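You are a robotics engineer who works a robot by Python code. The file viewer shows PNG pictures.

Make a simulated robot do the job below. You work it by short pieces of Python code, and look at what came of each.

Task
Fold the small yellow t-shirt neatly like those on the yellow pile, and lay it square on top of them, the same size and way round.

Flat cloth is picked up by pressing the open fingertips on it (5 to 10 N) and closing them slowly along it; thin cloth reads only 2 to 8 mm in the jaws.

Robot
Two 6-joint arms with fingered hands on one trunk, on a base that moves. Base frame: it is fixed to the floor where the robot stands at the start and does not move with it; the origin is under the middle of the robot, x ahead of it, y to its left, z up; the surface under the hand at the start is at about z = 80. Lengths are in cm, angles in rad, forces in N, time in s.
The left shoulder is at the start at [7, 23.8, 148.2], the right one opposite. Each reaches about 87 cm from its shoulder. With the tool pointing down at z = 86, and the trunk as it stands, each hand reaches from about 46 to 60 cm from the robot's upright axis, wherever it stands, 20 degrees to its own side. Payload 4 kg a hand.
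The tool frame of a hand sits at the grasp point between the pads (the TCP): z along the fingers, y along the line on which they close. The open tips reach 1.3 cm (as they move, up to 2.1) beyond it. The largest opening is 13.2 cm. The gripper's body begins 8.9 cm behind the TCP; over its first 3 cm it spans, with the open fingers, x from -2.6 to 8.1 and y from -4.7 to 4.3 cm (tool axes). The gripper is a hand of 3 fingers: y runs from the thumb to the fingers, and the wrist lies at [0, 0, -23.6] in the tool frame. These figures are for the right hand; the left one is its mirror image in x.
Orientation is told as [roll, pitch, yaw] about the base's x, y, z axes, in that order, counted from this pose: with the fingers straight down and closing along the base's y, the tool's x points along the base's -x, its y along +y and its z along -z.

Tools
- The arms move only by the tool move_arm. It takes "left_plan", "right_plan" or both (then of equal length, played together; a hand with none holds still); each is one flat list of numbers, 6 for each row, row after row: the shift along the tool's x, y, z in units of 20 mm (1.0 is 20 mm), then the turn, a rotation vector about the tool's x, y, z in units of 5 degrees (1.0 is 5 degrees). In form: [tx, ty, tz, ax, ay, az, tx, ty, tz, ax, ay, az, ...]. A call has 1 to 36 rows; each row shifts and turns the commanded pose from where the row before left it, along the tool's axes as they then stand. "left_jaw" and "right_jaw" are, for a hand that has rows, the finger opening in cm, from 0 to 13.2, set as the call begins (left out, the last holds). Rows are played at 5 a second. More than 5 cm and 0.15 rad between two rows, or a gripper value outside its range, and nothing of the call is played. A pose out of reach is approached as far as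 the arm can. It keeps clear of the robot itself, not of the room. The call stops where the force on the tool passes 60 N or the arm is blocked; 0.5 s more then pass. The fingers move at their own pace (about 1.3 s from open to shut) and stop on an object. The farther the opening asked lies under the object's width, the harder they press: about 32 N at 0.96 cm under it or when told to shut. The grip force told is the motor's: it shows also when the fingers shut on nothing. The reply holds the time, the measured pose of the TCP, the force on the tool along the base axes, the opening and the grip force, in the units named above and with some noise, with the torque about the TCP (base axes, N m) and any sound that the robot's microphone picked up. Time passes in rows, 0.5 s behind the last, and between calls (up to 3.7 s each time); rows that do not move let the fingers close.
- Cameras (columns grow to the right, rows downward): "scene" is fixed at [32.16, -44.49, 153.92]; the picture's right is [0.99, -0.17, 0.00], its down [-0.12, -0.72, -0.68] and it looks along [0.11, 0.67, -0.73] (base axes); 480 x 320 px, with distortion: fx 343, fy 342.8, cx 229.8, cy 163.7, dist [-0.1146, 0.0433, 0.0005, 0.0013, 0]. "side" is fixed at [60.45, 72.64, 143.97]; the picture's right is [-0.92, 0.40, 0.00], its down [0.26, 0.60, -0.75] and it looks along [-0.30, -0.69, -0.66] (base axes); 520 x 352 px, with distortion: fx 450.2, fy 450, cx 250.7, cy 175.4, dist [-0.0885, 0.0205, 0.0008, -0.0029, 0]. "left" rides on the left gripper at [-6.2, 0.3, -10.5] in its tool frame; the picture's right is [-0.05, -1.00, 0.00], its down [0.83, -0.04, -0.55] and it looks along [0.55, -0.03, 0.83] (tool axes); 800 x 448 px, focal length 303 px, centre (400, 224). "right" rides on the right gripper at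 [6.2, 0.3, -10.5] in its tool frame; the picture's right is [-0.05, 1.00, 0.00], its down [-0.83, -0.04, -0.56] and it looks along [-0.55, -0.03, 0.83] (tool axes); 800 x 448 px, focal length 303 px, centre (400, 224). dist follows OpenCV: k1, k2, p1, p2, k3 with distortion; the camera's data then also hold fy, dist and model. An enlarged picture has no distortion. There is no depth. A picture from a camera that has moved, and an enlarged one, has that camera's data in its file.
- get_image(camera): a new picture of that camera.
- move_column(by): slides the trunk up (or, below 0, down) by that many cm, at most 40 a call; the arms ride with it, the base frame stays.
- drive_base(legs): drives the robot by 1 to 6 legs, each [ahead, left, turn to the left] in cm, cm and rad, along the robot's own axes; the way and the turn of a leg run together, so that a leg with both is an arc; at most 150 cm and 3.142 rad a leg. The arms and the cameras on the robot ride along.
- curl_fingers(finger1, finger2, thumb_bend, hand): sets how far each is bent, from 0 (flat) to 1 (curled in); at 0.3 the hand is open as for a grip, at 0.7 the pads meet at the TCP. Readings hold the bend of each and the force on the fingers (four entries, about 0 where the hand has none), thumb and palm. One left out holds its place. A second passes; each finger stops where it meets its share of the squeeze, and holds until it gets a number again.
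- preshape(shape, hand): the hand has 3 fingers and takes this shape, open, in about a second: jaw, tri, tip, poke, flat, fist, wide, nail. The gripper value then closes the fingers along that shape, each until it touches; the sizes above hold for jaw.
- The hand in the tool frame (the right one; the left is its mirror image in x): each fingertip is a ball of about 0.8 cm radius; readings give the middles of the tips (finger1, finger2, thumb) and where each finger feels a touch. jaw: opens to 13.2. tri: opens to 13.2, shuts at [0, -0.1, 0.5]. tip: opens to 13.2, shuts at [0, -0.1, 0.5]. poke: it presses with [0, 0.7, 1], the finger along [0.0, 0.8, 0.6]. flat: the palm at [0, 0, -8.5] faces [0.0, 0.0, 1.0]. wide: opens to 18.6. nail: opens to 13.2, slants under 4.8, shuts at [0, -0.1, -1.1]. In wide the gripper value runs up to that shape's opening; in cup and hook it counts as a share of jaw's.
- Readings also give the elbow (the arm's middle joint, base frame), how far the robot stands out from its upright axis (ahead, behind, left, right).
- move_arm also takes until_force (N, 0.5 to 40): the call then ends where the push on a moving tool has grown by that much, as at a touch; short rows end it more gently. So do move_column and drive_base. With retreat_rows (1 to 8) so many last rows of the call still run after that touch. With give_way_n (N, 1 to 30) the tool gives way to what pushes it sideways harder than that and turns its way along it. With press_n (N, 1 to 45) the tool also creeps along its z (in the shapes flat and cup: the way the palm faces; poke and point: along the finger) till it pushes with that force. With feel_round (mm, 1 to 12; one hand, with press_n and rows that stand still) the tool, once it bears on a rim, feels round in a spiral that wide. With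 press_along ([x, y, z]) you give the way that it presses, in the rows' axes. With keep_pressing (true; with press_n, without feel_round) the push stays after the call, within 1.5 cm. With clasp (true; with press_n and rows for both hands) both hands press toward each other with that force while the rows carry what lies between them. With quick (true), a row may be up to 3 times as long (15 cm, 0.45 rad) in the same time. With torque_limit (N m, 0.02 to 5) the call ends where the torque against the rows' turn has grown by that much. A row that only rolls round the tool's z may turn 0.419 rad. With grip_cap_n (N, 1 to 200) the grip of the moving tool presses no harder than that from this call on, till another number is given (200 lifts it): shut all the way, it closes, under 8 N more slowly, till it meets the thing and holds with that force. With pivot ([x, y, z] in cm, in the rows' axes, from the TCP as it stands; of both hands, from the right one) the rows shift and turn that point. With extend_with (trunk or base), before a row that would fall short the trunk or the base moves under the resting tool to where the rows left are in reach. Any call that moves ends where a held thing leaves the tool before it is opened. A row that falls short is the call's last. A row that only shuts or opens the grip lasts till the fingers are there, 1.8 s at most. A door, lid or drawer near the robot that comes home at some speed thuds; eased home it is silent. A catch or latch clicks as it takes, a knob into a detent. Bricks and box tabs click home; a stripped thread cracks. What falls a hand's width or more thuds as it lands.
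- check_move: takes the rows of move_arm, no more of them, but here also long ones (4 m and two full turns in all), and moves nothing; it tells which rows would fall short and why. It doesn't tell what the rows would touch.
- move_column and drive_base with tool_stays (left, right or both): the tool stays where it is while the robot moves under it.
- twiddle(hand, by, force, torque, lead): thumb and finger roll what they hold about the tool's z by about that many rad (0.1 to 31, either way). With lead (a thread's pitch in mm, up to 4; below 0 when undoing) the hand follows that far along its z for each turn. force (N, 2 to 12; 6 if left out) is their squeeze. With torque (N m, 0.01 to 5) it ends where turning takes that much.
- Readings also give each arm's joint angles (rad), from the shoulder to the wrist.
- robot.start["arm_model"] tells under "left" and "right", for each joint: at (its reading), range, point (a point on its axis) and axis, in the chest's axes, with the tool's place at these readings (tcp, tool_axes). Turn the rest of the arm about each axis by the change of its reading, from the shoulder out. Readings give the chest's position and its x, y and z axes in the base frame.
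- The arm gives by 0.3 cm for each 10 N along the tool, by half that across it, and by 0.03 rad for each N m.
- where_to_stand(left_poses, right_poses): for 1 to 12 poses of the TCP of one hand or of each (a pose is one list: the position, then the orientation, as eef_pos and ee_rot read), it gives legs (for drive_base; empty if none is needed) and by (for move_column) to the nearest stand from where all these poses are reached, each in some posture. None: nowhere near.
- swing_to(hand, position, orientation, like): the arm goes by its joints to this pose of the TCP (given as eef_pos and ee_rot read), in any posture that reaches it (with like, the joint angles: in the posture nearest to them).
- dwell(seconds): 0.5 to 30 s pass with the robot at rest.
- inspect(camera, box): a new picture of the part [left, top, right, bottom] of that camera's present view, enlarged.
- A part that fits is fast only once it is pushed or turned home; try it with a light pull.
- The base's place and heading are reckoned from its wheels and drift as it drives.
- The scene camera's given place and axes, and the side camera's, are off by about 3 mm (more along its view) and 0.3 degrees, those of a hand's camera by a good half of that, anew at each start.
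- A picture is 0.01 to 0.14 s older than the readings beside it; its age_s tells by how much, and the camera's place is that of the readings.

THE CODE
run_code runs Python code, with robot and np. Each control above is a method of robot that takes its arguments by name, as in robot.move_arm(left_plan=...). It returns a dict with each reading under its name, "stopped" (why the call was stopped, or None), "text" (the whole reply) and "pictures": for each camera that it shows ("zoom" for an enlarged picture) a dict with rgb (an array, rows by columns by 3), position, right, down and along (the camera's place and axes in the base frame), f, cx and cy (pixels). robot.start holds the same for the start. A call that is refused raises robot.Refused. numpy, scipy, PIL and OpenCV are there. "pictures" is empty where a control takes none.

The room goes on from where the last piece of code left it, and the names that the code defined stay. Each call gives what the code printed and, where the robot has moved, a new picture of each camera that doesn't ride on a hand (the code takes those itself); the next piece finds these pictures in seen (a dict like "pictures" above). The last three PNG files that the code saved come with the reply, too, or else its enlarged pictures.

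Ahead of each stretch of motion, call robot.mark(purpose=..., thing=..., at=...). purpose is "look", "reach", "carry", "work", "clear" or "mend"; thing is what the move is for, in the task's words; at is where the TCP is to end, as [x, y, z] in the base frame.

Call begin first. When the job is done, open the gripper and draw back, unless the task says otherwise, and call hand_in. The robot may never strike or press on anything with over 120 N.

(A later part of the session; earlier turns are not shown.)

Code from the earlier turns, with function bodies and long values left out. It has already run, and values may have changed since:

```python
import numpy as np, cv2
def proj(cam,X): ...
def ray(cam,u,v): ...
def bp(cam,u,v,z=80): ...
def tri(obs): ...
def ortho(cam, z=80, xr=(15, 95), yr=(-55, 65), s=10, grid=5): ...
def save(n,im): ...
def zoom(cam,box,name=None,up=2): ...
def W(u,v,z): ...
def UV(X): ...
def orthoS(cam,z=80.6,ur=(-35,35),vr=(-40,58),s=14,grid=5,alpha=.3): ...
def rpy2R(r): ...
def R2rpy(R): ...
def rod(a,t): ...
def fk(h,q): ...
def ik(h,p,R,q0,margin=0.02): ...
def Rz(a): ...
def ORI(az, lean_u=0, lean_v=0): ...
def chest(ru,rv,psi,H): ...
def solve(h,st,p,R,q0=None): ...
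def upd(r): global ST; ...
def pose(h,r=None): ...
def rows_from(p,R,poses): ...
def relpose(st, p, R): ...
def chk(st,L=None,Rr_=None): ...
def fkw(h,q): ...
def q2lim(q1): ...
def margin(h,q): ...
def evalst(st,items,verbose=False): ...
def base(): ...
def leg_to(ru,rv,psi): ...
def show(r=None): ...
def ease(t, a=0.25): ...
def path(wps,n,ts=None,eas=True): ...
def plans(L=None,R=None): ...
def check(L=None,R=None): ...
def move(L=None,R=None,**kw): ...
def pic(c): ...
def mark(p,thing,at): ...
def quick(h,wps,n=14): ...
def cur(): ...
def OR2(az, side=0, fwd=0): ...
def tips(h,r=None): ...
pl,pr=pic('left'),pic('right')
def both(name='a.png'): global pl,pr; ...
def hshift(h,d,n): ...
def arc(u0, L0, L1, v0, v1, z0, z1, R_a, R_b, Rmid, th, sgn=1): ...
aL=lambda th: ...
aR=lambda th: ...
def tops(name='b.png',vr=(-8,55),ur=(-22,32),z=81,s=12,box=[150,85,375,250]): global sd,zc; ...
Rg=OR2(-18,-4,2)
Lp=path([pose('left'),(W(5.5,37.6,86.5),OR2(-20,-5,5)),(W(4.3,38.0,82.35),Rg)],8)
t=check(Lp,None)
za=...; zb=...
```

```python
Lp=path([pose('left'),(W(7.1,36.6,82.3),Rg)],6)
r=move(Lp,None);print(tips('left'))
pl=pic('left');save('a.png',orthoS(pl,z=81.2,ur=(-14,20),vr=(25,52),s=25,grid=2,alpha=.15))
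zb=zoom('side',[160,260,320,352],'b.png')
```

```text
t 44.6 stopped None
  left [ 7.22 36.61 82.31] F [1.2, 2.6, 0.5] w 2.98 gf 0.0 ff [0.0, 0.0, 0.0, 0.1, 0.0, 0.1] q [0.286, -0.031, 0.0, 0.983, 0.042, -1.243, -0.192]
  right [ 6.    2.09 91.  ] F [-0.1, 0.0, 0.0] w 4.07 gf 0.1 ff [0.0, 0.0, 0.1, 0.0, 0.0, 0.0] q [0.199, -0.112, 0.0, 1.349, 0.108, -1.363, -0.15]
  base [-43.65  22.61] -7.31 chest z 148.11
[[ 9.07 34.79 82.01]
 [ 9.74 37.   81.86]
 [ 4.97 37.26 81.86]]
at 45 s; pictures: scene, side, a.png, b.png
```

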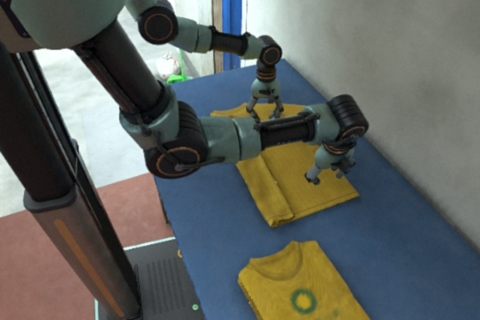

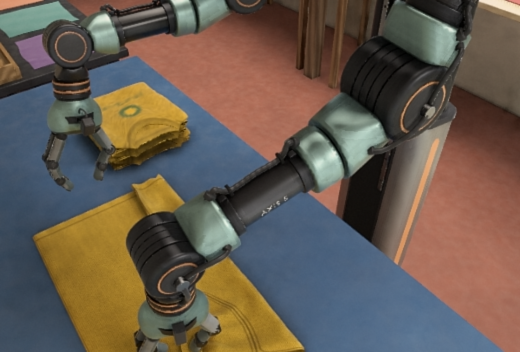

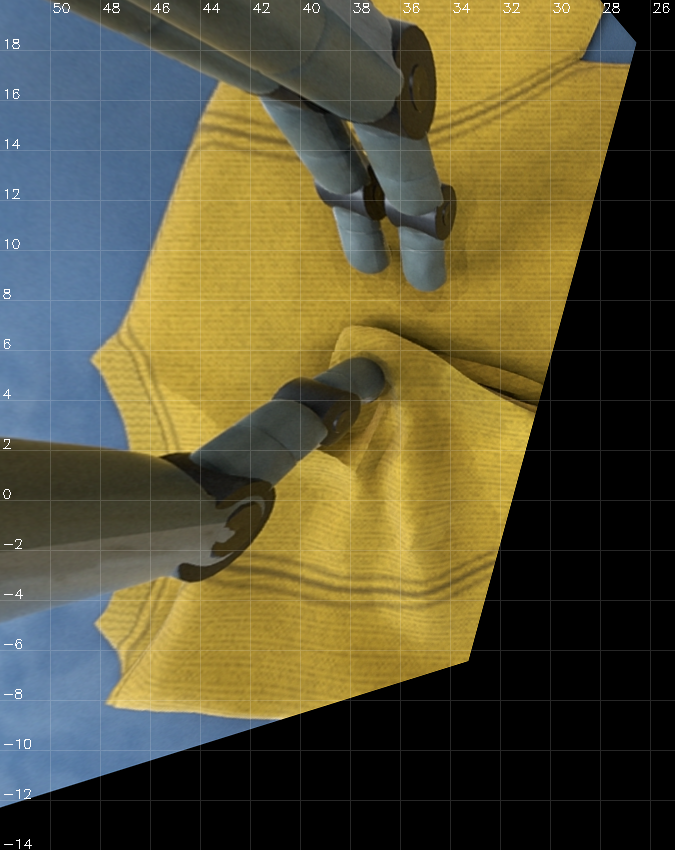

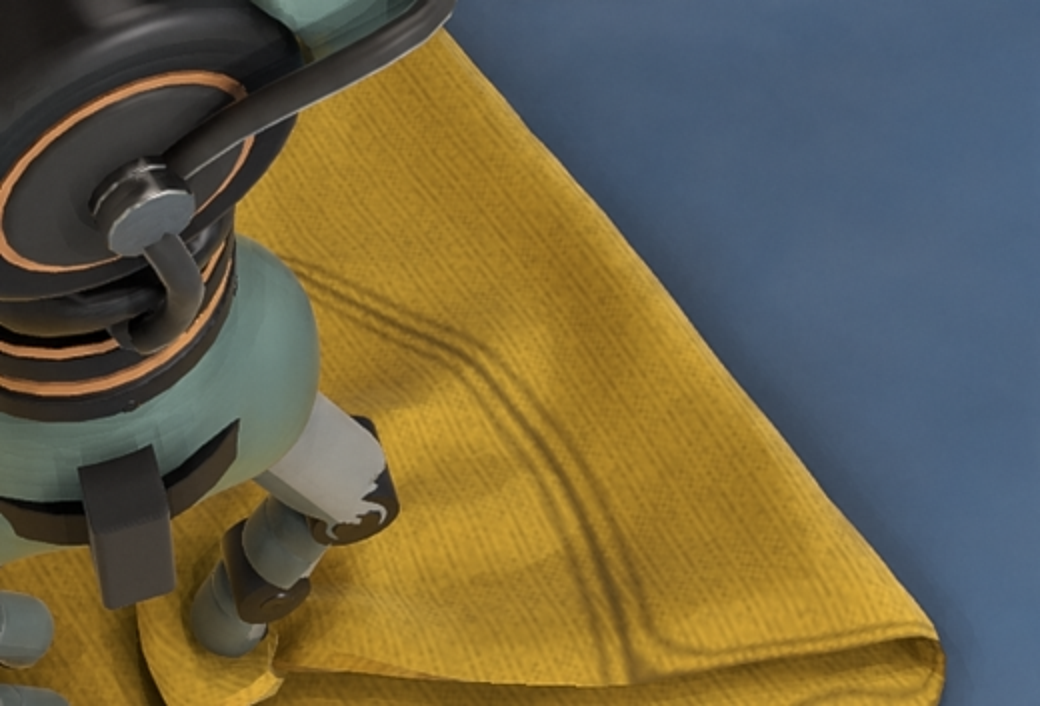

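```python
Lp=path([pose('left'),(W(8,36.6,85.5),OR2(-14,-4,5)),(W(21,37,88.5),OR2(10,-5,22))],10)
Rp=path([pose('right'),(W(13,2.3,87.5),OR2(0,8,16))],10)
st=cur()
for H in (148,140,134,128,124):
    print(H);evalst((*st[:3],H),[('L','left',*Lp[-1]),('R','right',*Rp[-1]),('gL','left',W(26,37.1,81.5),OR2(13,-3,-2)),('gL2','left',W(26,37.1,81.5),OR2(13,-3,3)),('gR','right',W(15.7,2.2,81.5),OR2(0,6,-2))],1)
t=check(Lp,Rp)
```

```text
148
   L [ 0.44 -0.03  0.9  -0.07 -0.95  0.33] 0.0 0.141
   R [ 0.44 -0.13  0.88  0.06 -1.06 -0.13] 0.0 0.048
   gL [ 0.81  0.01  0.19  0.08 -0.77  0.31] 8.04 -0.837
   gL2 [ 0.8   0.    0.19  0.04 -0.72  0.33] 7.07 -0.741
   gR [ 0.78 -0.13  0.19  0.01 -0.84 -0.04] 5.37 -0.571
140
   L [ 0.38 -0.04  1.24 -0.07 -1.24  0.3 ] 0.0 0.12
   R [ 0.38 -0.15  1.23  0.02 -1.35 -0.11] 0.0 0.008
   gL [ 0.92  0.01  0.19  0.08 -0.98  0.31] 4.51 -0.484
   gL2 [ 0.92  0.    0.19  0.04 -0.93  0.33] 3.4 -0.374
   gR [ 0.9  -0.13  0.19  0.02 -1.07 -0.03] 1.86 -0.22
134
   L [ 0.4  -0.05  1.41 -0.07 -1.42  0.29] 0.0 0.115
   R [ 0.38 -0.17  1.41  0.   -1.53 -0.1 ] 0.0 -0.012
   gL [ 1.02  0.01  0.19  0.07 -1.14  0.32] 2.42 -0.276
   gL2 [ 1.01  0.    0.19  0.04 -1.09  0.33] 1.25 -0.158
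   gR [ 0.9  -0.14  0.39  0.02 -1.33 -0.02] 0.0 0.026
128
   L [ 0.44 -0.05  1.54 -0.08 -1.59  0.28] 0.0 0.123
   R [ 0.43 -0.19  1.54 -0.02 -1.7  -0.09] 0.0 -0.022
   gL [ 1.11  0.02  0.19  0.07 -1.29  0.32] 0.77 -0.111
   gL2 [ 0.96  0.01  0.47  0.04 -1.37  0.34] 0.0 0.052
   gR [ 0.78 -0.16  0.78 -0.01 -1.61 -0.01] 0.0 0.12
124
   L [ 0.49 -0.05  1.6  -0.08 -1.7   0.27] 0.0 0.136
   R [ 0.47 -0.2   1.6  -0.03 -1.81 -0.09] 0.0 -0.019
   gL [ 1.11  0.02  0.33  0.07 -1.45  0.33] 0.0 0.008
   gL2 [ 0.92  0.01  0.69  0.04 -1.54  0.35] 0.0 0.117
   gR [ 0.78 -0.17  0.92 -0.01 -1.74 -0.01] 0.0 0.11
left_plan 10 max step 2.73 0.081
right_plan 10 max step 0.99 0.011
every row is in reach
at 45 s; pictures: scene, side
```

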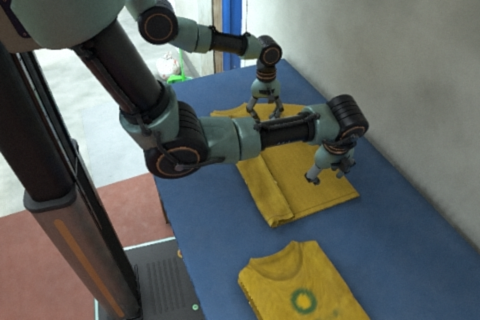

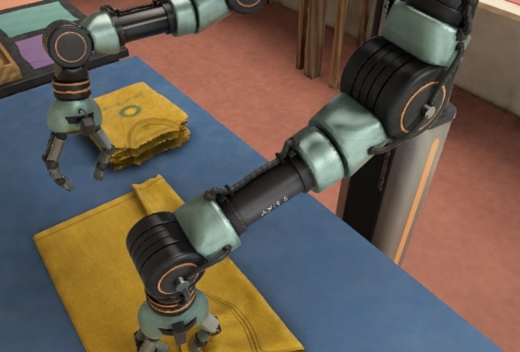

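```python
Rp=path([pose('right'),(W(13,2.3,87.5),OR2(0,13,14))],10)
evalst((*st[:3],124),[('R','right',*Rp[-1]),('Lmid','left',W(12,37,93),OR2(0,-8,24)),('Lmid2','left',W(4,37,88),OR2(-8,-10,22)),('Lend','left',W(-4,37,83),OR2(-13,-10,15)),('Lend2','left',W(-6.5,37,83),OR2(-13,-10,10)),('Rmid','right',W(10,2.2,85),OR2(0,15,8)),('Rend','right',W(5,2.2,82.6),OR2(0,17,5)),('Rend2','right',W(2.5,2.2,83),OR2(0,19,0))],1)
t=check(Lp,Rp)
if 'short' not in t:
    mark('reach','far sleeve and hem corner of the small yellow t-shirt',W(26,37,81.5))
    r=move(Lp,Rp,left_jaw=4.0,right_jaw=3.6)
    r=upd(robot.move_column(by=-24,tool_stays='both'));show()
    both();tops()
    save('c.png',np.hstack([orthoS(pl,z=80.6,ur=(-12,32),vr=(20,52),s=20,grid=2,alpha=.15),orthoS(pr,z=80.6,ur=(-12,32),vr=(-5,27),s=20,grid=2,alpha=.15)]))
```

```text
R [ 0.5  -0.14  1.56  0.12 -1.84 -0.06] 0.0 0.053
   Lmid [ 0.3  -0.01  2.05  0.08 -1.92  0.14] 0.0 0.041
   Lmid2 [ 0.02  0.06  2.23  0.25 -1.85  0.08] 0.0 0.073
   Lend [-0.21  0.03  2.31  0.23 -1.85 -0.02] 0.0 0.076
   Lend2 [-0.22 -0.01  2.33  0.19 -1.95 -0.03] 0.0 0.023
   Rmid [ 0.46 -0.11  1.55  0.18 -1.89 -0.03] 0.0 0.054
   Rend [ 0.33 -0.09  1.67  0.24 -1.94 -0.02] 0.0 0.032
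   Rend2 [ 0.29 -0.05  1.71  0.33 -1.99  0.03] 0.9 -0.084
left_plan 10 max step 2.73 0.081
right_plan 10 max step 0.99 0.006
every row is in reach
t 47.5 stopped None
  left [20.93 37.   88.52] F [1.6, 1.7, 0.5] w 4.12 gf 0.0 ff [0.1, 0.0, 0.1, 0.1, 0.1, 0.0] q [0.428, -0.033, 0.0, 0.927, -0.072, -0.96, 0.321]
  right [13.09  2.28 87.53] F [-0.2, -0.1, -0.1] w 3.65 gf 0.2 ff [0.0, 0.1, 0.0, 0.0, 0.0, 0.0] q [0.476, -0.089, 0.0, 0.829, 0.192, -1.087, -0.197]
  base [-43.65  22.61] -7.31 chest z 148.11
t 51.6 stopped None
  left [20.96 37.02 88.58] F [2.0, 1.4, 0.7] w 4.12 gf 0.1 ff [0.0, 0.0, 0.0, 0.0, 0.0, 0.1] q [0.48, -0.052, 0.0, 1.623, -0.079, -1.707, 0.271]
  right [13.02  2.31 87.55] F [-0.1, 0.0, 0.1] w 3.65 gf 0.1 ff [0.0, 0.0, 0.0, 0.0, 0.0, 0.0] q [0.494, -0.141, 0.0, 1.574, 0.124, -1.838, -0.061]
  base [-43.65  22.61] -7.31 chest z 124.13
at 52 s; pictures: scene, side, a.png, b.png, c.png
```

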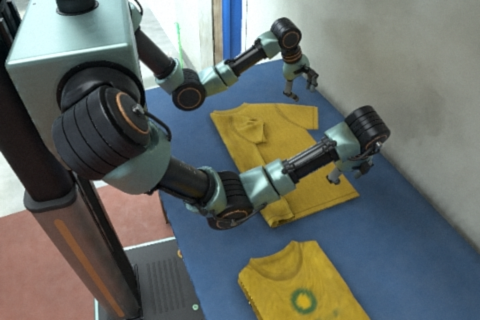

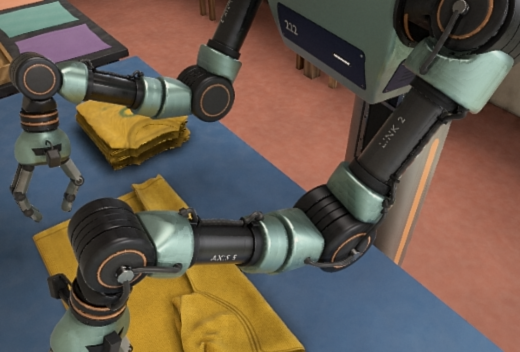

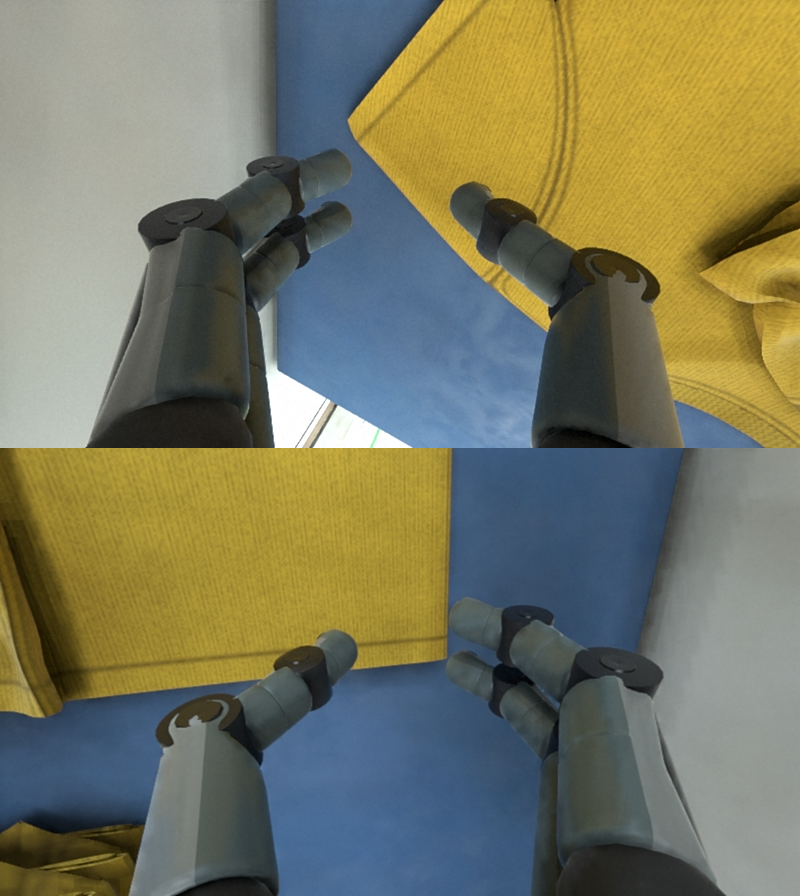

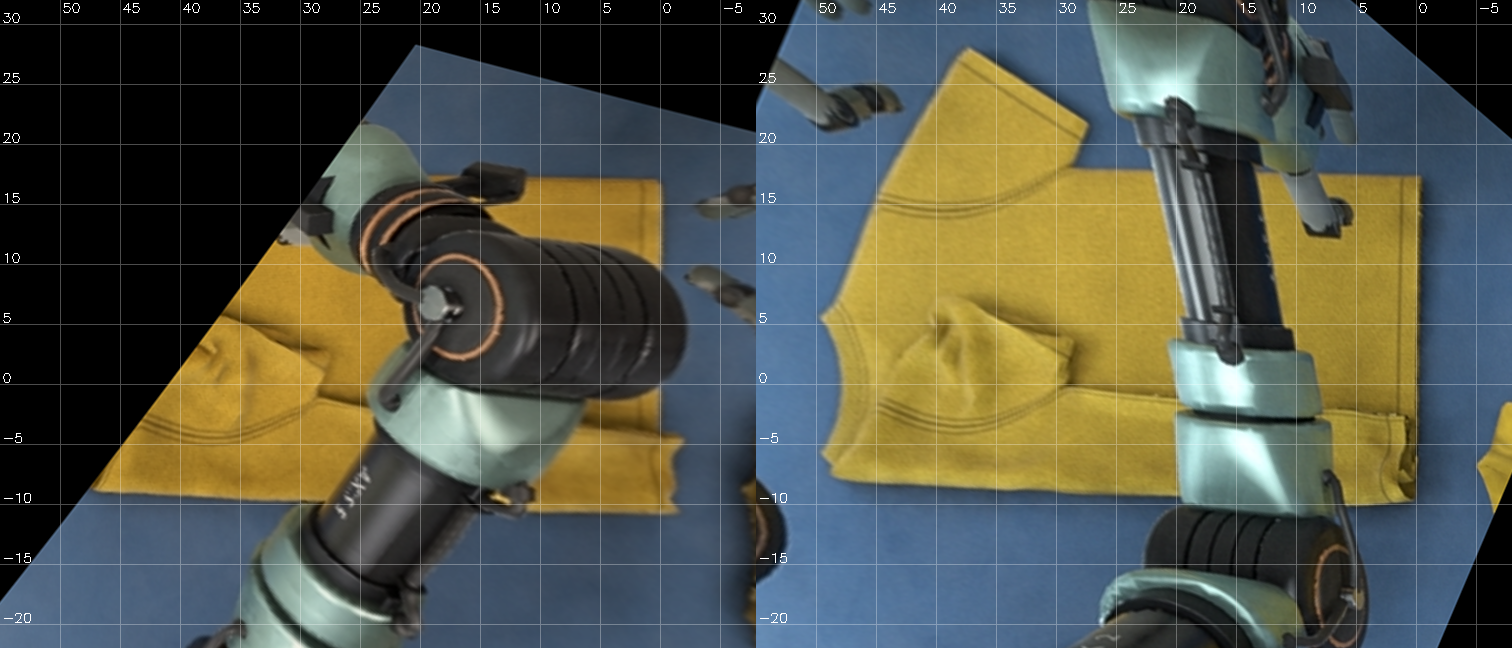

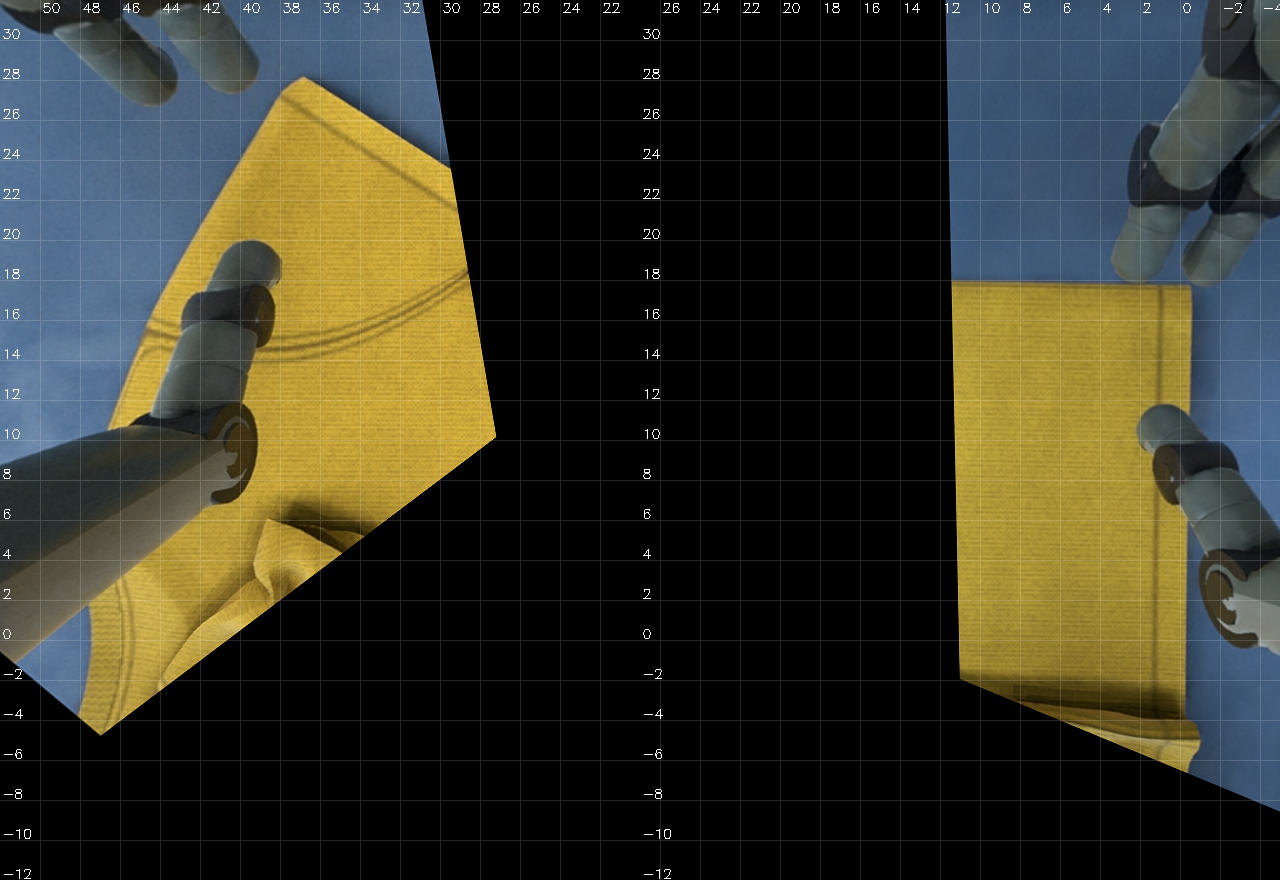

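```python
RL=OR2(12,-2,1);RR=OR2(0,4,1)
Lp=path([pose('left'),(W(25.1,36.3,84.5),OR2(12,-2,5)),(W(25.6,36.25,81.8),RL)],8)
Rp=path([pose('right'),(W(15.7,2.0,84),OR2(0,6,4)),(W(16.0,1.9,81.8),RR)],8)
t=check(Lp,Rp)
if 'short' not in t:
    r=move(Lp,Rp,left_jaw=3.6,right_jaw=3.6)
    r=upd(robot.move_arm(left_plan=[0]*6*3,right_plan=[0]*6*3,press_n=5));show()
    print(tips('left'),tips('right'),r.get('left_touch'),r.get('right_touch'))
    both()
```

```text
left_plan 8 max step 1.45 0.066
right_plan 8 max step 1.08 0.048
every row is in reach
t 53.6 stopped None
  left [25.58 36.18 81.68] F [1.5, 1.8, 0.7] w 3.53 gf 0.1 ff [0.1, 0.0, 0.0, 0.1, 0.0, 0.0] q [0.942, -0.012, 0.0, 0.653, 0.021, -1.569, 0.346]
  right [16.04  1.85 81.78] F [0.0, -0.2, 0.1] w 3.63 gf 0.0 ff [0.1, 0.0, 0.0, 0.0, 0.0, 0.1] q [0.724, -0.18, 0.0, 1.031, -0.063, -1.74, -0.012]
  base [-43.65  22.61] -7.31 chest z 124.13
t 54.5 stopped None
  left [25.62 36.17 81.6 ] F [1.3, 2.5, 3.8] w 3.61 gf 0.1 ff [0.0, 0.0, 0.0, 0.0, 0.0, 0.1] q [0.951, -0.012, 0.0, 0.634, 0.021, -1.557, 0.344]
  right [16.05  1.91 81.6 ] F [-0.6, -0.9, 5.4] w 3.67 gf 0.0 ff [0.0, 0.0, 0.0, 0.0, 0.0, 0.0] q [0.731, -0.18, 0.0, 1.011, -0.063, -1.731, -0.014]
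  base [-43.65  22.6 ] -7.31 chest z 124.14
[[28.47 35.48 81.21]
 [27.9  37.88 81.  ]
 [22.99 35.65 81.08]] [[18.61  3.06 81.22]
 [18.68  0.7  81.02]
 [13.44  1.98 81.19]] None None
at 55 s; pictures: scene, side, a.png
```

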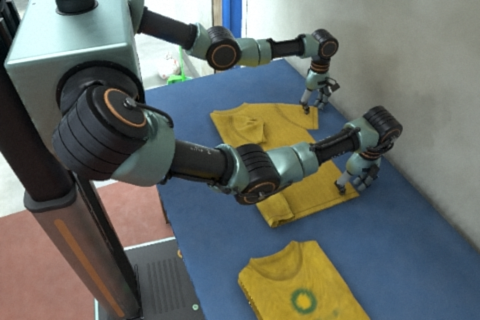

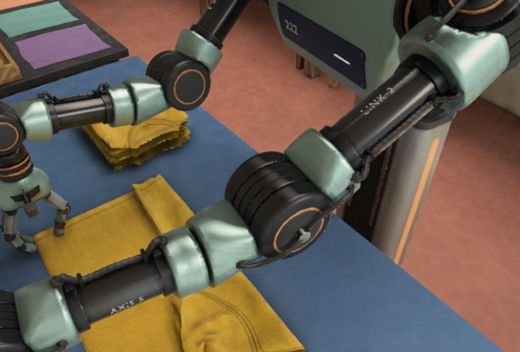

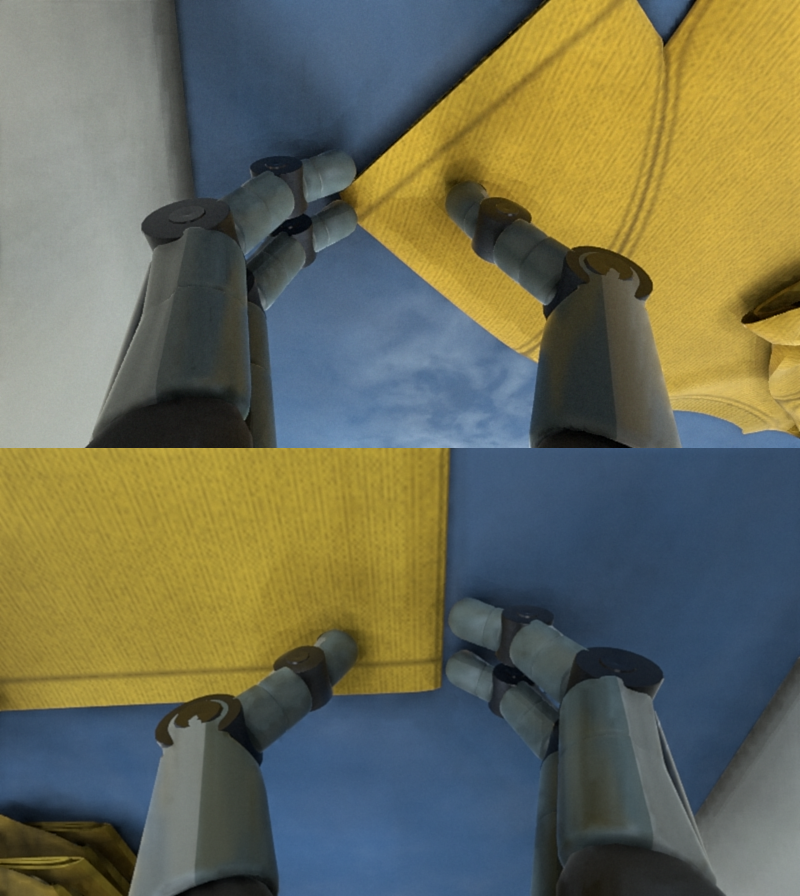

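```python
mark('work','pinch the far sleeve and hem corner',W(24,35.9,81.6))
r=upd(robot.move_arm(left_plan=hshift('left',-1.5,3)*3+[0]*6*4,right_plan=hshift('right',-1.5,3)*3+[0]*6*4,left_jaw=0,right_jaw=0,press_n=5,grip_cap_n=7.5));show()
print(tips('left'),tips('right'),r.get('left_touch'),r.get('right_touch'))
zl=zoom('left',[290,100,530,300]);zr_=zoom('right',[290,100,530,300])
save('a.png',np.vstack([zl['rgb'],zr_['rgb']]));tops()
```

```text
t 56.4 stopped None
  left [24.16 35.89 81.63] F [1.6, 1.2, 6.1] w 0.0 gf 3.0 ff [0.0, 0.5, 0.0, 0.1, 0.1, 0.0] q [0.864, -0.021, 0.0, 0.794, 0.014, -1.63, 0.353]
  right [14.65  1.93 81.67] F [1.5, 1.2, 6.6] w 0.0 gf 0.1 ff [0.0, 0.0, 0.0, 0.0, 0.0, 0.0] q [0.668, -0.187, 0.0, 1.119, -0.073, -1.77, -0.023]
  base [-43.65  22.61] -7.31 chest z 124.14
[[24.87 34.82 81.04]
 [24.28 37.23 80.95]
 [22.96 35.66 81.18]] [[15.24  3.16 81.12]
 [15.56  0.73 81.04]
 [13.65  1.99 81.12]] [None, [1.51, 0.28, 1.56], None] None
at 57 s; pictures: scene, side, a.png, b.png
```

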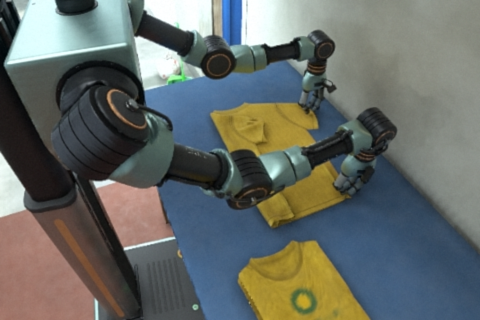

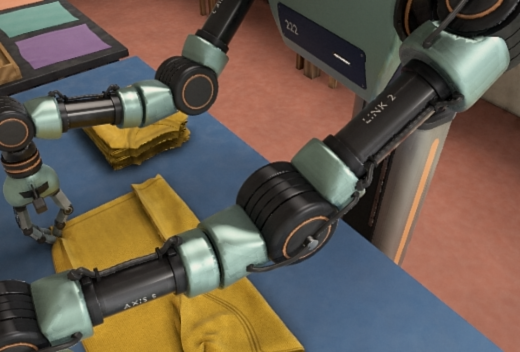

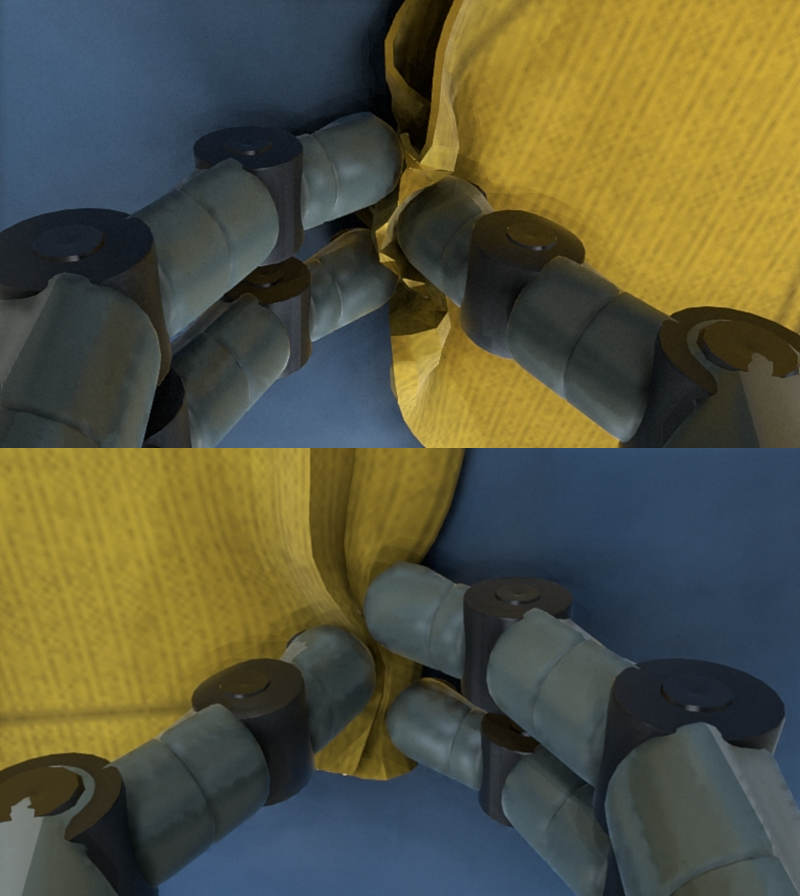

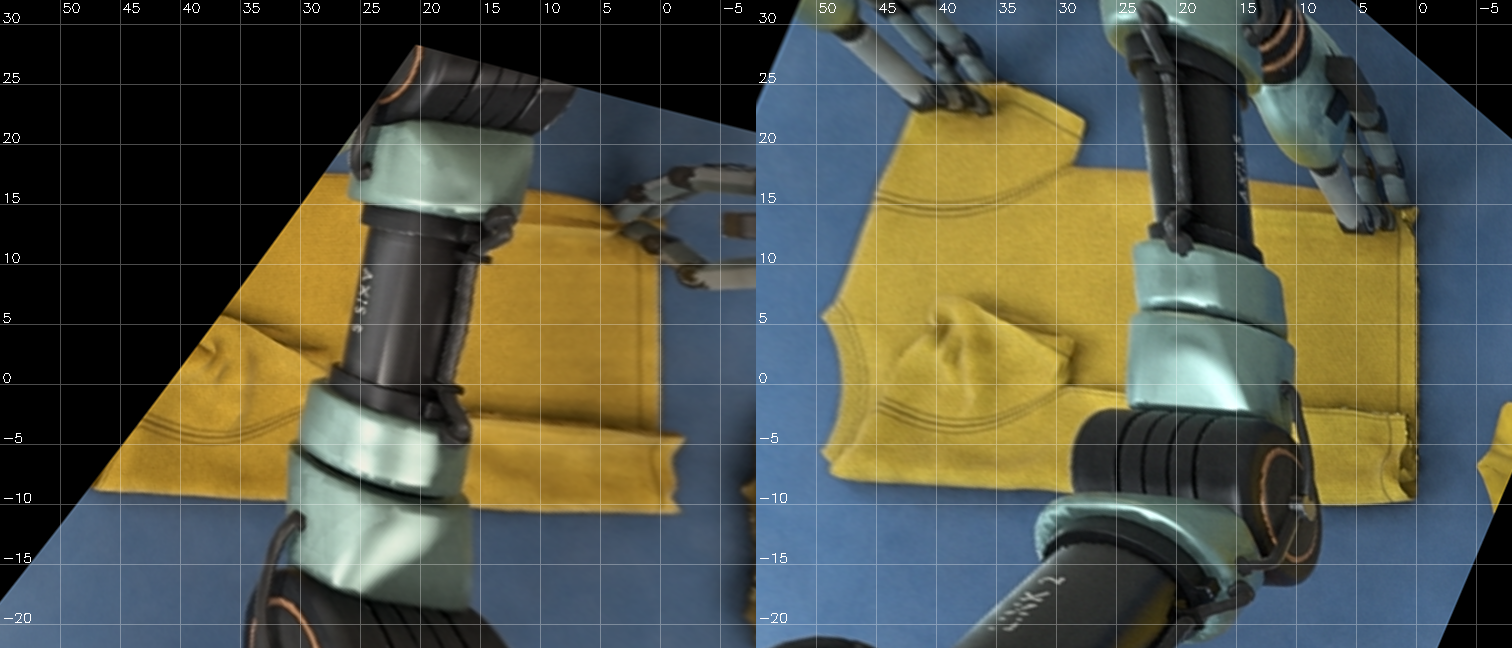

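```python
r=upd(robot.move_arm(left_plan=[0]*6*3,right_plan=[0]*6*3,left_jaw=0,right_jaw=0,grip_cap_n=12));show()
print(tips('left'),tips('right'),r.get('left_touch'),r.get('right_touch'),r['left_fingertips'],r['right_fingertips'])
zl=zoom('left',[290,100,530,300]);zr_=zoom('right',[290,100,530,300])
save('a.png',np.vstack([zl['rgb'],zr_['rgb']]))
```

```text
t 58.0 stopped None
  left [24.09 35.89 81.6 ] F [0.9, 0.8, 5.6] w 0.0 gf 12.0 ff [0.0, 1.2, 0.0, 0.0, 0.1, 0.1] q [0.862, -0.021, 0.0, 0.798, 0.014, -1.632, 0.353]
  right [14.61  1.96 81.63] F [0.7, 0.6, 5.9] w 0.0 gf 12.3 ff [0.1, 0.0, 0.1, 0.0, 0.0, 0.0] q [0.667, -0.187, 0.0, 1.121, -0.073, -1.77, -0.023]
  base [-43.65  22.61] -7.31 chest z 124.14
[[24.64 34.81 81.13]
 [24.13 37.1  80.93]
 [22.99 35.65 81.15]] [[14.83  3.24 81.14]
 [15.02  0.81 81.02]
 [13.76  2.03 81.2 ]] [None, [1.6, 0.23, 1.47], None] None [[-1.15, 0.3, 0.52], [1.2, 0.27, 0.63], [0.01, -1.14, 0.43]] [[1.24, 0.2, 0.59], [-1.19, 0.4, 0.53], [0.03, -0.86, 0.41]]
at 58 s; pictures: scene, side, a.png
```

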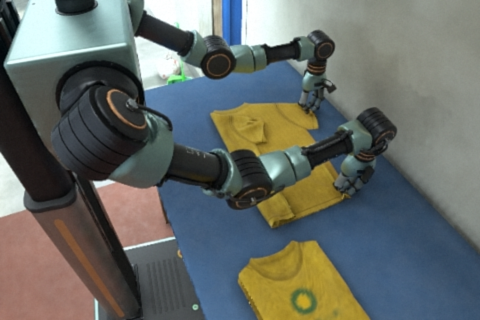

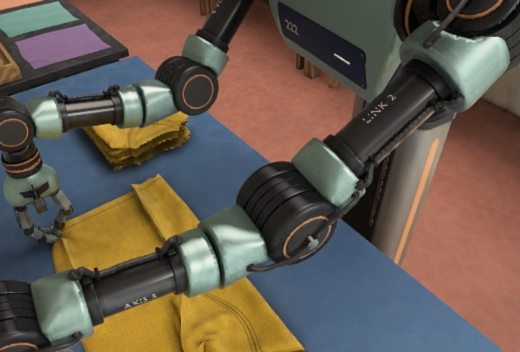

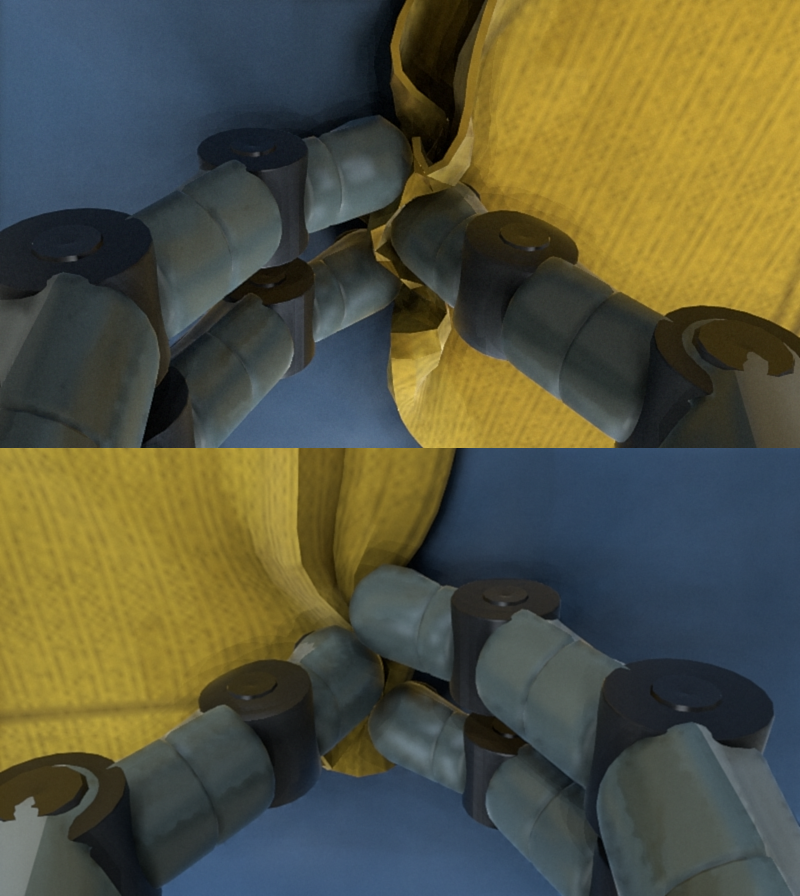

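```python
ts=[0,.22,.45,.6,.76,.89,1]
Lw=[pose('left'),(W(18,36.1,87.6),OR2(8,-5,13)),(W(11.7,36.3,93.2),OR2(3,-8,24)),(W(7.4,36.5,91.2),OR2(0,-9,24)),(W(3.0,36.6,87.6),OR2(-5,-10,22)),(W(-0.3,36.6,85.1),OR2(-9,-10,20)),(W(-3.2,36.6,84.0),OR2(-12,-10,18))]
Rw=[pose('right'),(W(12.2,1.9,83.9),OR2(0,11,5)),(W(9.4,1.9,85.9),OR2(0,15,10)),(W(7.6,1.9,85.5),OR2(0,16,11)),(W(5.6,2.0,84.3),OR2(0,17,11)),(W(3.9,2.0,83.2),OR2(0,17,11)),(W(2.6,2.0,82.7),OR2(0,17,11))]
Lp=path(Lw,26,ts);Rp=path(Rw,26,ts)
t=check(Lp,Rp)
if 'short' not in t:
    mark('work','fold the far side of the small yellow t-shirt',Lp[-1][0])
    r=move(Lp,Rp);both();tops()
    save('c.png',np.hstack([orthoS(pl,z=81,ur=(-14,18),vr=(15,52),s=20,grid=2,alpha=.15),orthoS(pr,z=81,ur=(-14,18),vr=(-5,27),s=20,grid=2,alpha=.15)]))
```

```text
left_plan 26 max step 2.05 0.051
right_plan 26 max step 0.81 0.03
every row is in reach
t 63.5 stopped None
  left [-3.23 36.58 83.78] F [2.3, 1.5, 1.2] w 0.0 gf 12.2 ff [0.0, 0.0, 0.0, 0.0, 0.0, 0.0] q [-0.216, 0.003, 0.0, 2.332, 0.209, -1.808, -0.03]
  right [ 2.49  1.91 82.49] F [0.2, 0.1, 0.9] w 0.0 gf 11.9 ff [0.1, 0.0, 0.0, 0.0, 0.1, 0.0] q [0.185, -0.066, 0.0, 1.852, 0.271, -1.881, -0.042]
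  base [-43.65  22.61] -7.31 chest z 124.13
at 64 s; pictures: scene, side, a.png, b.png, c.png
```

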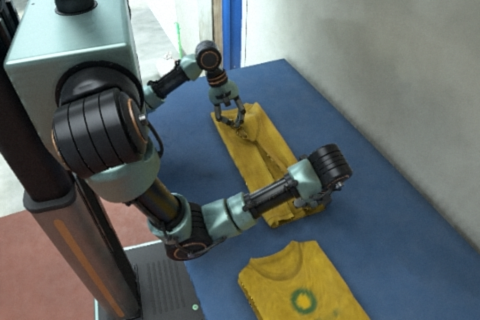

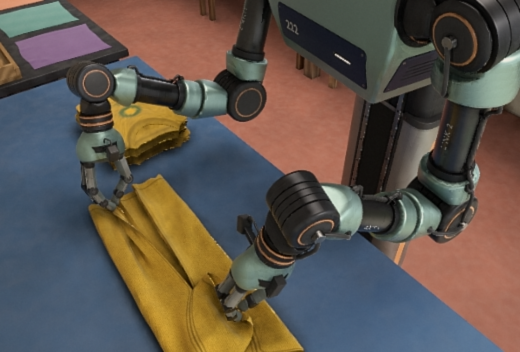

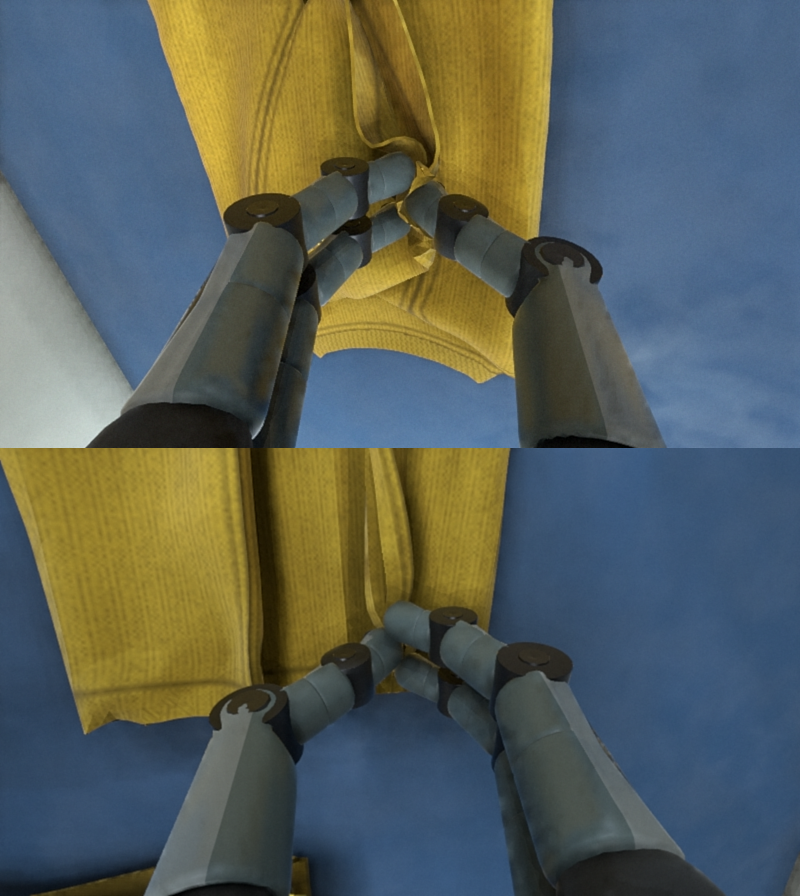

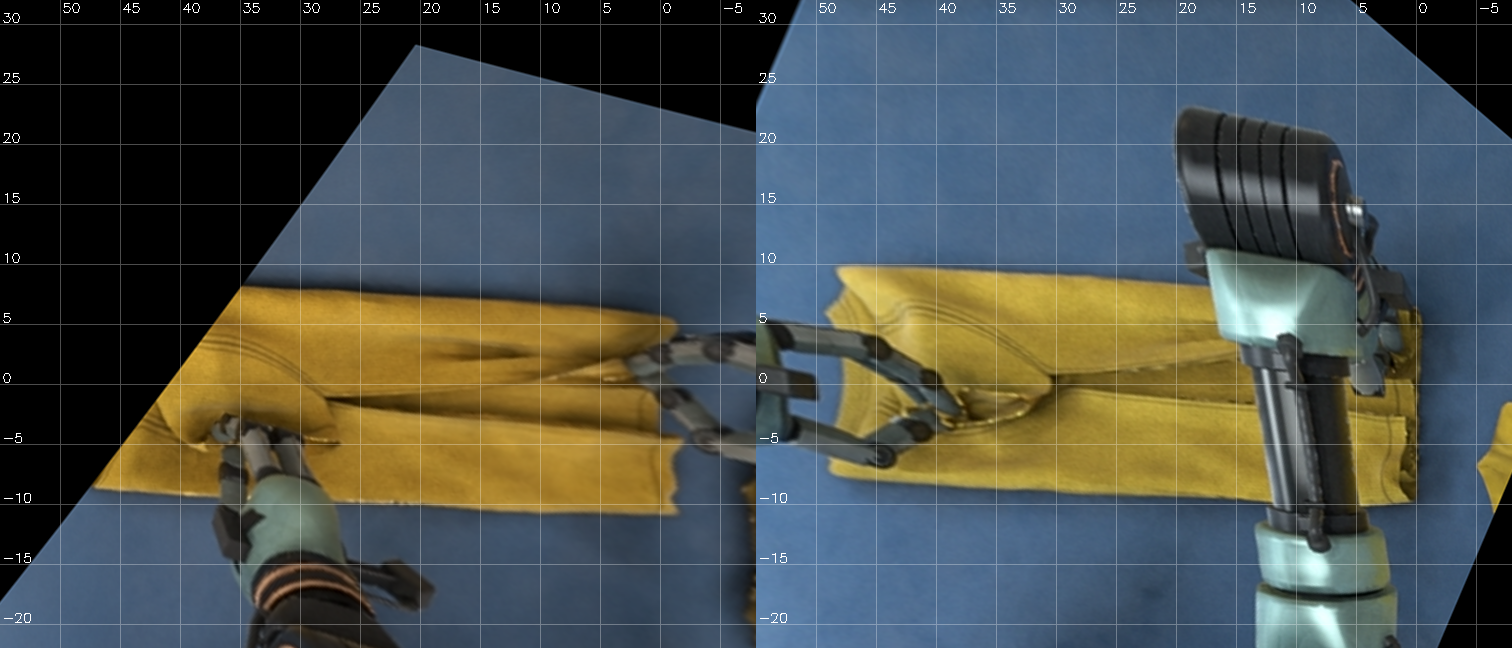

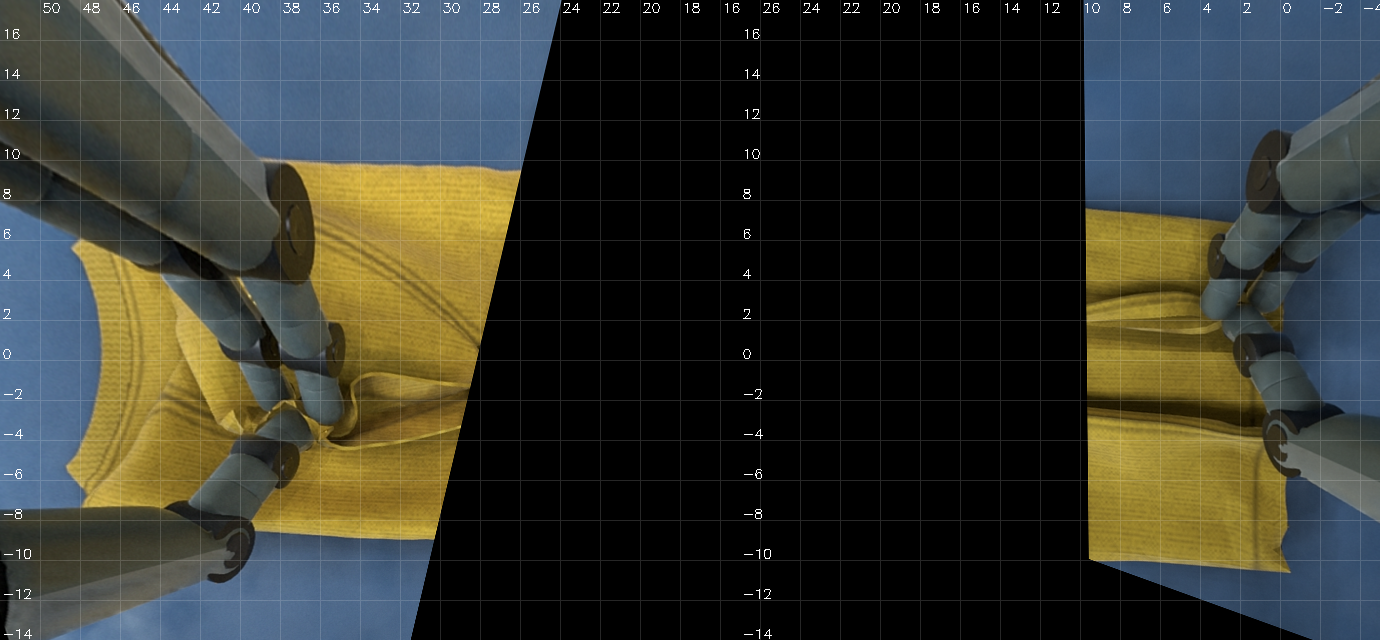

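```python
z=zoom('scene',[255,165,345,230],'a.png')
z=zoom('side',[80,170,200,270],'b.png')
z=zoom('right',[250,0,540,280],'c.png')
```

```text
at 64 s; pictures: a.png, b.png, c.png
```

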